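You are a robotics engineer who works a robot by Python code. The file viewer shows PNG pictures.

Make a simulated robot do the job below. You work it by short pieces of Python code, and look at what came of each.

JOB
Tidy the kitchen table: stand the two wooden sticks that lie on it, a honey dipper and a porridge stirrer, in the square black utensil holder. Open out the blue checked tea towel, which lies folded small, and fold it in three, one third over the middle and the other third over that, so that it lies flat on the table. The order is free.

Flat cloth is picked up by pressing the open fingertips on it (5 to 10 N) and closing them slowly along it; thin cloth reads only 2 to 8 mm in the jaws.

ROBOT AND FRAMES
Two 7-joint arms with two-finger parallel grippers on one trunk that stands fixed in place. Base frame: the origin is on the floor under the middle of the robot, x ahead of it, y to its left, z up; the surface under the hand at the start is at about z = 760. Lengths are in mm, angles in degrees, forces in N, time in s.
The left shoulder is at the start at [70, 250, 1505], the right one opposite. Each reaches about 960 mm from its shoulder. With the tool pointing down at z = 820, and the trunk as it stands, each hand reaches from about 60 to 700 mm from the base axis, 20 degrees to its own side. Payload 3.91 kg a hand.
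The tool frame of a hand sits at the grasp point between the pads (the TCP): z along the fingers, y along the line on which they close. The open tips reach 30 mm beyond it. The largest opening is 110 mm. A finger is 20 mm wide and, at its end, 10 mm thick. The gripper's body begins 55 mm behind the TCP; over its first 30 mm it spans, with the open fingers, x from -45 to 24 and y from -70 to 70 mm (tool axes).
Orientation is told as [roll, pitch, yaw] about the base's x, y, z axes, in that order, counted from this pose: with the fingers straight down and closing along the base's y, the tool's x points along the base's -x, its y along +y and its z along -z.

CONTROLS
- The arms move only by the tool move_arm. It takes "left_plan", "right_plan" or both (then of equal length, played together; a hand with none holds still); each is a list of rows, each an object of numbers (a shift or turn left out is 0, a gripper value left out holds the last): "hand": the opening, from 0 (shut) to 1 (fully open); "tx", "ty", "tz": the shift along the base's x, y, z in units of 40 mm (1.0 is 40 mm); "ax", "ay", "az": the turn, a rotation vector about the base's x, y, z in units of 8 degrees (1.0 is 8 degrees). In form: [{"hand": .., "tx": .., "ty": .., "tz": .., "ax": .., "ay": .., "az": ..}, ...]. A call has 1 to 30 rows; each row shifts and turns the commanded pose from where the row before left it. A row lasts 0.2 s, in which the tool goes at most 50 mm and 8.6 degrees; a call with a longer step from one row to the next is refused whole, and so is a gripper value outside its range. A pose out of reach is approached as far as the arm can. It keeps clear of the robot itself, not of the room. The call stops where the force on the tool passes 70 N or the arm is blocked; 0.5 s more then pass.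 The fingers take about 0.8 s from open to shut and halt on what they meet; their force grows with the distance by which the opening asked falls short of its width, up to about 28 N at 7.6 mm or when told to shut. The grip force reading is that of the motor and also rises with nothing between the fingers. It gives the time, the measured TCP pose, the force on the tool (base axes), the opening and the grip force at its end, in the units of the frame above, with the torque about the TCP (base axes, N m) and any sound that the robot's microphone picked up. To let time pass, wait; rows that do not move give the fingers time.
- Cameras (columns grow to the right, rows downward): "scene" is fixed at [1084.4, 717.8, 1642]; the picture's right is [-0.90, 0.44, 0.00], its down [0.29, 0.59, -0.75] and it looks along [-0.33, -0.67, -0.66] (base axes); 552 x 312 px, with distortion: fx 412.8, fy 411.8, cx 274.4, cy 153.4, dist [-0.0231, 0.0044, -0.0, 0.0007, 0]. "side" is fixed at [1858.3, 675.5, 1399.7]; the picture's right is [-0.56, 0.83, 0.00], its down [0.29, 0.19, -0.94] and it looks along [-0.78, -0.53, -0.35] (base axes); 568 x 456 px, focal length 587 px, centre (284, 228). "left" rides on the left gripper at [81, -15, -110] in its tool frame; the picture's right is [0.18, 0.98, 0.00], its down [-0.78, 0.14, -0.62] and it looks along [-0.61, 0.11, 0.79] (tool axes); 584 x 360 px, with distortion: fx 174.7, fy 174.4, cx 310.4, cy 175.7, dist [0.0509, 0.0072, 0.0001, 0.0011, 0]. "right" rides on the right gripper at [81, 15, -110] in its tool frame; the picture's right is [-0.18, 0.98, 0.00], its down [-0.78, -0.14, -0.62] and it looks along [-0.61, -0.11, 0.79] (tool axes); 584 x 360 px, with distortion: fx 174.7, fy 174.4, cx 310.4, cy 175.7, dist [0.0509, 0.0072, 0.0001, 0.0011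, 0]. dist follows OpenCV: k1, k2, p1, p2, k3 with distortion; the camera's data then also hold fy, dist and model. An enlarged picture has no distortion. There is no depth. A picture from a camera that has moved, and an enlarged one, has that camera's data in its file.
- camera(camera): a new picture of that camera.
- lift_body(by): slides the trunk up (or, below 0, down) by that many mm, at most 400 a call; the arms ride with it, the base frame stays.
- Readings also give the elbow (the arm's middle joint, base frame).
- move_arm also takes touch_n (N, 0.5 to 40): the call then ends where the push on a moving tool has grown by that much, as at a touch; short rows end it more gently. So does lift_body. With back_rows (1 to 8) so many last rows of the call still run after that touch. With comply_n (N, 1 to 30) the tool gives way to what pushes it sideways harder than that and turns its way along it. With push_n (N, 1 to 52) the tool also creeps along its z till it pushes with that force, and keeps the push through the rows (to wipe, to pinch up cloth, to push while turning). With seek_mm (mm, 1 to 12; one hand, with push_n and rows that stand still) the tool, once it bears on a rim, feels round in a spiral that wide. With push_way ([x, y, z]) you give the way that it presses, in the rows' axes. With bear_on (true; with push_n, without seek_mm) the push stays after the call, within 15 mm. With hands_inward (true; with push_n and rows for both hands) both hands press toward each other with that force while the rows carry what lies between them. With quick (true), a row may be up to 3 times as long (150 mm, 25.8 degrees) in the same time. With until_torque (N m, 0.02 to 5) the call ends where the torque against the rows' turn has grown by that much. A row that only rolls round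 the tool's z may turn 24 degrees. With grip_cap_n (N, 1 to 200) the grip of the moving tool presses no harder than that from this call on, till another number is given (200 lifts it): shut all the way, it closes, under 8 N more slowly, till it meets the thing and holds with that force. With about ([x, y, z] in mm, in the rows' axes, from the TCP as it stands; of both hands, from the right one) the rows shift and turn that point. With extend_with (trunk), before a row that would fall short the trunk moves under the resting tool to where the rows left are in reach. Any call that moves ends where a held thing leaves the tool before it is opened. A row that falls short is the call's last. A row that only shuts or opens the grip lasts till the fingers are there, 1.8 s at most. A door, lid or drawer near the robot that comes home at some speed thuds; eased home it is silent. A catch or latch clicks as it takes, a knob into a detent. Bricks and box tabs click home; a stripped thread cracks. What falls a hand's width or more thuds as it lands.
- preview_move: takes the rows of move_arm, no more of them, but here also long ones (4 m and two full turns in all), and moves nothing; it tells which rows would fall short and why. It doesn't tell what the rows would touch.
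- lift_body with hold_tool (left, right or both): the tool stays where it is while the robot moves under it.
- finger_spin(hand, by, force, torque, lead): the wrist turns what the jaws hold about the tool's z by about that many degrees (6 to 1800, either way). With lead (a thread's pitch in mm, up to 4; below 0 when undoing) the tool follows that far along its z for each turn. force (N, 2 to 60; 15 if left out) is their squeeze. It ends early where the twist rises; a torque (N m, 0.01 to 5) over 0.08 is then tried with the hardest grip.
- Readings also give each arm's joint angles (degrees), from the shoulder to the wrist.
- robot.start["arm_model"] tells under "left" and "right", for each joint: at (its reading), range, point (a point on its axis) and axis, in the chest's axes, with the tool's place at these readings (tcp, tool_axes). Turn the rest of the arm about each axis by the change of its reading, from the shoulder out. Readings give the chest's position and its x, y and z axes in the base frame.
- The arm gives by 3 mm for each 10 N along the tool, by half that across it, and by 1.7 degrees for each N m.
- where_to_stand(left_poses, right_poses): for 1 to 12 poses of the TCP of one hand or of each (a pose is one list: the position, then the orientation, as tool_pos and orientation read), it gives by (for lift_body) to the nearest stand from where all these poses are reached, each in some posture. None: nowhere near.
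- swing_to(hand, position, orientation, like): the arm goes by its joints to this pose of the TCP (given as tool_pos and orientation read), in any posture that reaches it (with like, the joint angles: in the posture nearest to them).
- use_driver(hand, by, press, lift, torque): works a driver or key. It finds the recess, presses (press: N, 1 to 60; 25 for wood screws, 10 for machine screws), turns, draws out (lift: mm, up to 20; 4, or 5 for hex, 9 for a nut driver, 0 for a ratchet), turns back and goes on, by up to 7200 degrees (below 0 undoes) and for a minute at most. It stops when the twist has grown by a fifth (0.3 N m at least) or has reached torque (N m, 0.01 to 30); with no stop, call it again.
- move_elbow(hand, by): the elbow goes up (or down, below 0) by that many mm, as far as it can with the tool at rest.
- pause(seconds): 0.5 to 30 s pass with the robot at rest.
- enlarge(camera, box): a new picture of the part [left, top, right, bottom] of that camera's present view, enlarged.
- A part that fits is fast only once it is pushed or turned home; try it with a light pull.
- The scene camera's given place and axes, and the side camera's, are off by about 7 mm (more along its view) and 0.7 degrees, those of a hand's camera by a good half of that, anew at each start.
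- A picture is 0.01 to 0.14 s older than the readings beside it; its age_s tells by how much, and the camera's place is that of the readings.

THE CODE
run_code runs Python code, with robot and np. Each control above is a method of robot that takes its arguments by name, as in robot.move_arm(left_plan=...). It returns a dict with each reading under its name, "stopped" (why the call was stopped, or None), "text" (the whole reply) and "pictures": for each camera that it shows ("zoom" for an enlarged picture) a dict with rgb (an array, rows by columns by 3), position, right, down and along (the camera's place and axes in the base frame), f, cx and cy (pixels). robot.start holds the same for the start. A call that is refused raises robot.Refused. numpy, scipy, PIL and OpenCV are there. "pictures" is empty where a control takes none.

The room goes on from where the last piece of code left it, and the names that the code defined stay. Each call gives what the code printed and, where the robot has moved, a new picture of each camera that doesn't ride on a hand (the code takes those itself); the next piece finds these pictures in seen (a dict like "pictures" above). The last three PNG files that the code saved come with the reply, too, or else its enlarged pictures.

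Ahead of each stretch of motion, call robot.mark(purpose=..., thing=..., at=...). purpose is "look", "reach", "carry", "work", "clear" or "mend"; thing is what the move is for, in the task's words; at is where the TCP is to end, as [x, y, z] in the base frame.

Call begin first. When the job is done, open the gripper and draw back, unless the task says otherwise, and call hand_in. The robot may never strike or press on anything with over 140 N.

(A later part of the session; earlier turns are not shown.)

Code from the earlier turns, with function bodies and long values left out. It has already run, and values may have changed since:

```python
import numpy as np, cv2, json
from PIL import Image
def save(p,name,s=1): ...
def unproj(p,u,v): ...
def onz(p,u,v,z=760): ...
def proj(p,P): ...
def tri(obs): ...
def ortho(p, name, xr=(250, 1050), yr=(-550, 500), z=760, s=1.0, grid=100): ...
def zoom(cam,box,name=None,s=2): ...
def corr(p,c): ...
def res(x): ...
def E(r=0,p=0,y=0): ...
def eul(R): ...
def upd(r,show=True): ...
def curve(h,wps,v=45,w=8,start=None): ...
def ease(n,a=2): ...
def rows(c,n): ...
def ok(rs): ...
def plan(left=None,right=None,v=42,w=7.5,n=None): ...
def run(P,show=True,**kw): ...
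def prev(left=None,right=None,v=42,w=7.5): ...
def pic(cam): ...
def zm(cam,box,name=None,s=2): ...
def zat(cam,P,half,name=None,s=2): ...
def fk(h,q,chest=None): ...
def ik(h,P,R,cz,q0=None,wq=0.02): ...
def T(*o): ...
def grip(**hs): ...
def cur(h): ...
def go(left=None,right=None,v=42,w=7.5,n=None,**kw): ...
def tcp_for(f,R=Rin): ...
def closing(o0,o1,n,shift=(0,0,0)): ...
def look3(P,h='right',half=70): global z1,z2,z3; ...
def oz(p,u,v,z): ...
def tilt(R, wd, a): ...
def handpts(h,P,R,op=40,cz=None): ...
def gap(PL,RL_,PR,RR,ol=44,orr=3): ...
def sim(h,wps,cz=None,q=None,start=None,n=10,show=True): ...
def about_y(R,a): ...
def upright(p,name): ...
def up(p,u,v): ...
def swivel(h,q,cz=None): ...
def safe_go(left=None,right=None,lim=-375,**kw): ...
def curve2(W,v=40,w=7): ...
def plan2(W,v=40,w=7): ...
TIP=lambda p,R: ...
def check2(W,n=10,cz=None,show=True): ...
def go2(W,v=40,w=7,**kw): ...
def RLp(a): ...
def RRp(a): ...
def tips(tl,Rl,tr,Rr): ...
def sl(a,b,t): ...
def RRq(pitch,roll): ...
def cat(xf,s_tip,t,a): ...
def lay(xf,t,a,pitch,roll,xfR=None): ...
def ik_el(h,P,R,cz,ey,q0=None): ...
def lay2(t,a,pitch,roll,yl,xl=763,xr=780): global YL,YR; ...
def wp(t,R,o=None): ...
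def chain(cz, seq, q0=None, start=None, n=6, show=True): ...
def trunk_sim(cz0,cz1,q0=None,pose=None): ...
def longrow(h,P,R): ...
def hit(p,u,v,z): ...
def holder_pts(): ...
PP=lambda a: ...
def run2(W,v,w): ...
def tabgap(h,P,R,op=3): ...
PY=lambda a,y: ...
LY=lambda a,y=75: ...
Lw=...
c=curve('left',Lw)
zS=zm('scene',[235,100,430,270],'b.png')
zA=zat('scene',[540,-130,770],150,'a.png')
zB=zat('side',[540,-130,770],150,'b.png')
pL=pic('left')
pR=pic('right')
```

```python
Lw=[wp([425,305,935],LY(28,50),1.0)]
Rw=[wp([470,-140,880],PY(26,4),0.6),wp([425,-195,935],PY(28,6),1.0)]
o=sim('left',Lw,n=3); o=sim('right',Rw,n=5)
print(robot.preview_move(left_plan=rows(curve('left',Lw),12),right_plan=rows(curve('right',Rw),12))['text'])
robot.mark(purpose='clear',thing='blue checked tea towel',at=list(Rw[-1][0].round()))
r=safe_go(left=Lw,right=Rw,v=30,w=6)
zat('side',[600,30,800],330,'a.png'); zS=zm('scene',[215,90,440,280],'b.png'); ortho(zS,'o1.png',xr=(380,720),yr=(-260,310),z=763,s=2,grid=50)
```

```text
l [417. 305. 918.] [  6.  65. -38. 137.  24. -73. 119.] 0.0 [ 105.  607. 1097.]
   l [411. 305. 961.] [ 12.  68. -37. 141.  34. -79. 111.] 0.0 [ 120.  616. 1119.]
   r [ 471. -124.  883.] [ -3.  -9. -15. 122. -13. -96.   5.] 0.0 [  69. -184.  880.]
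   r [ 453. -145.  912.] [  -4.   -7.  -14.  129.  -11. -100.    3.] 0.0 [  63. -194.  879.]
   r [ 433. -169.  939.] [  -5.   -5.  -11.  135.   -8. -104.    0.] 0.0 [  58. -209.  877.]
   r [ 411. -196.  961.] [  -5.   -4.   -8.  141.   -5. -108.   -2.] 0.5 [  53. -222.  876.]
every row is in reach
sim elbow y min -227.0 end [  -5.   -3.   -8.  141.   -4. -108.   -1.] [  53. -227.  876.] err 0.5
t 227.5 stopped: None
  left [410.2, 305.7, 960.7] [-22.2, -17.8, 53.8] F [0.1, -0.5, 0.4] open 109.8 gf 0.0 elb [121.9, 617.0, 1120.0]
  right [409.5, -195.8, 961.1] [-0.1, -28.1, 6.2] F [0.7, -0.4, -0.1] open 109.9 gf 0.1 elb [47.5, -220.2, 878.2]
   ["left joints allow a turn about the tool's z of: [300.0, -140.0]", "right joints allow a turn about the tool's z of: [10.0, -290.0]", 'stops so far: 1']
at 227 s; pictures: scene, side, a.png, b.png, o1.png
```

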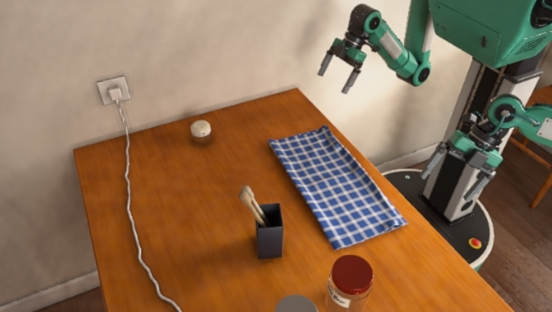

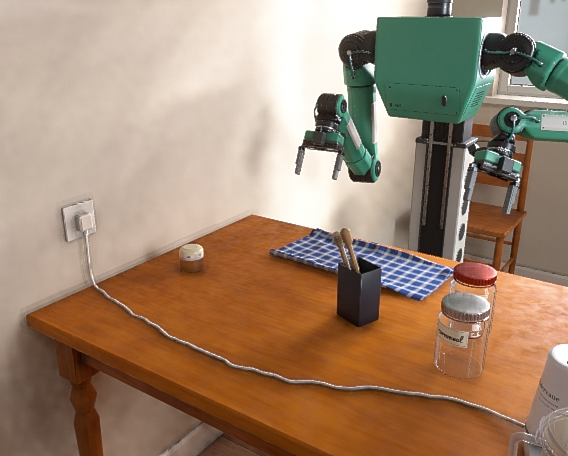

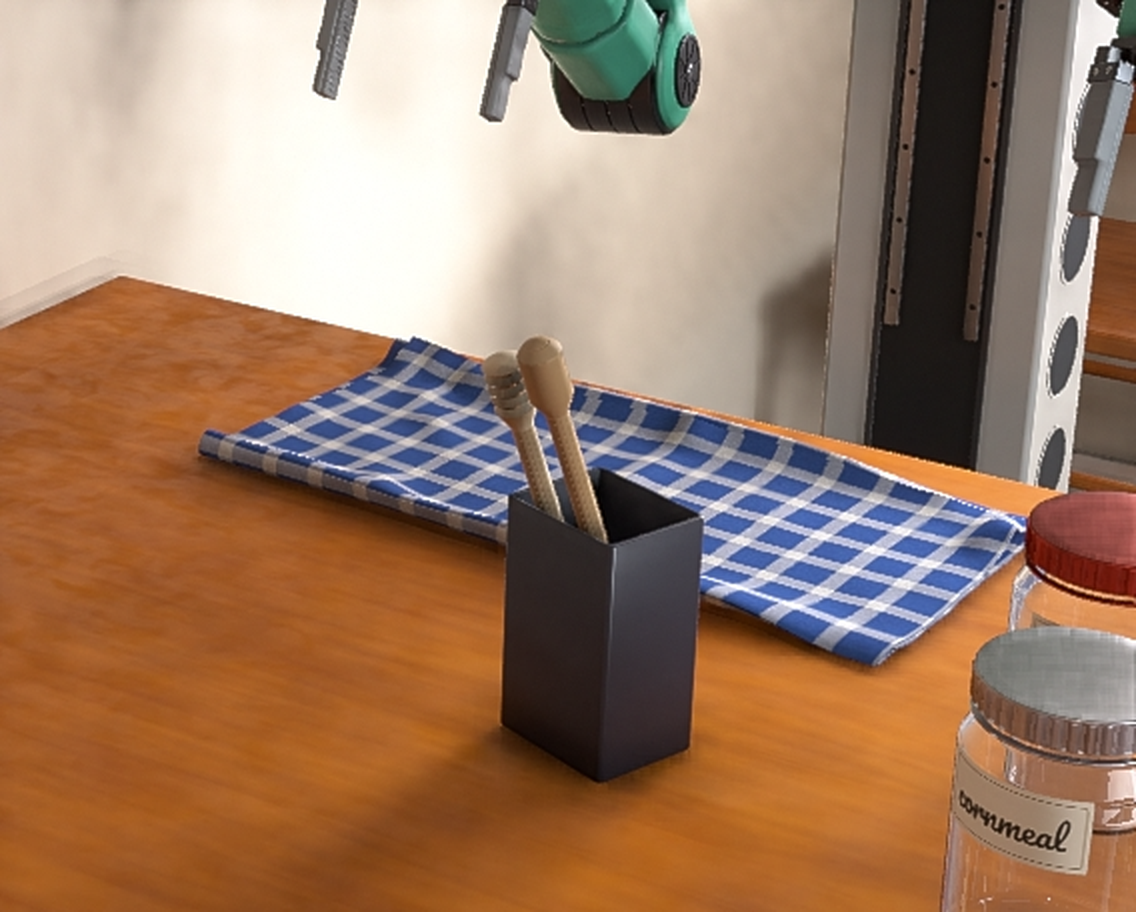

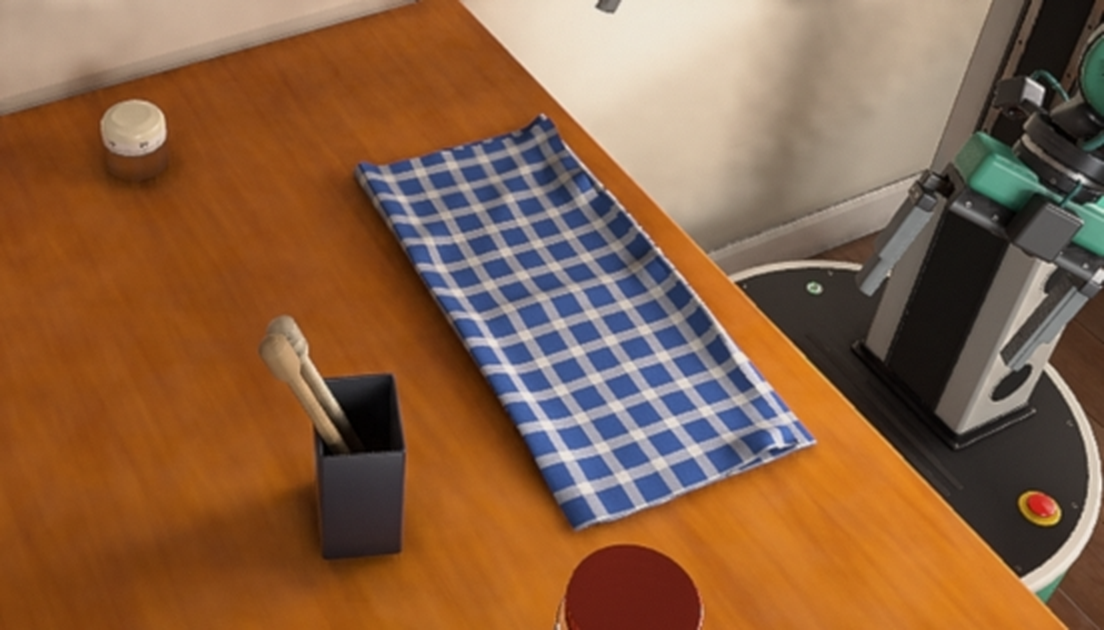

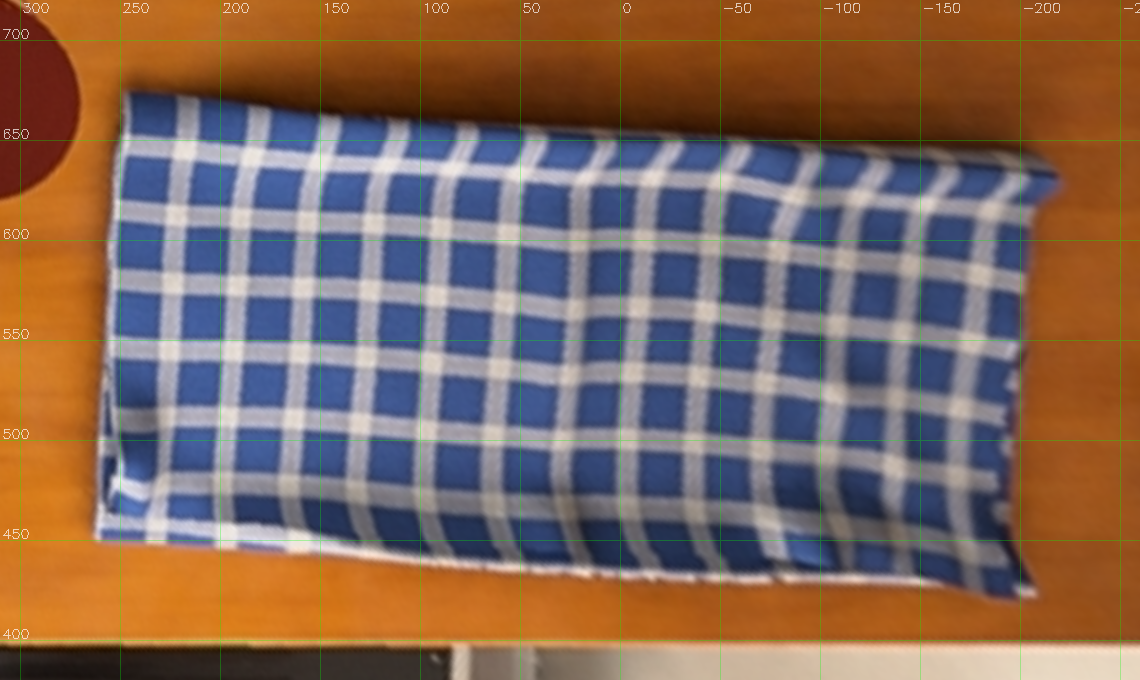

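Request:
hand_in()

```text
Handed in.
```

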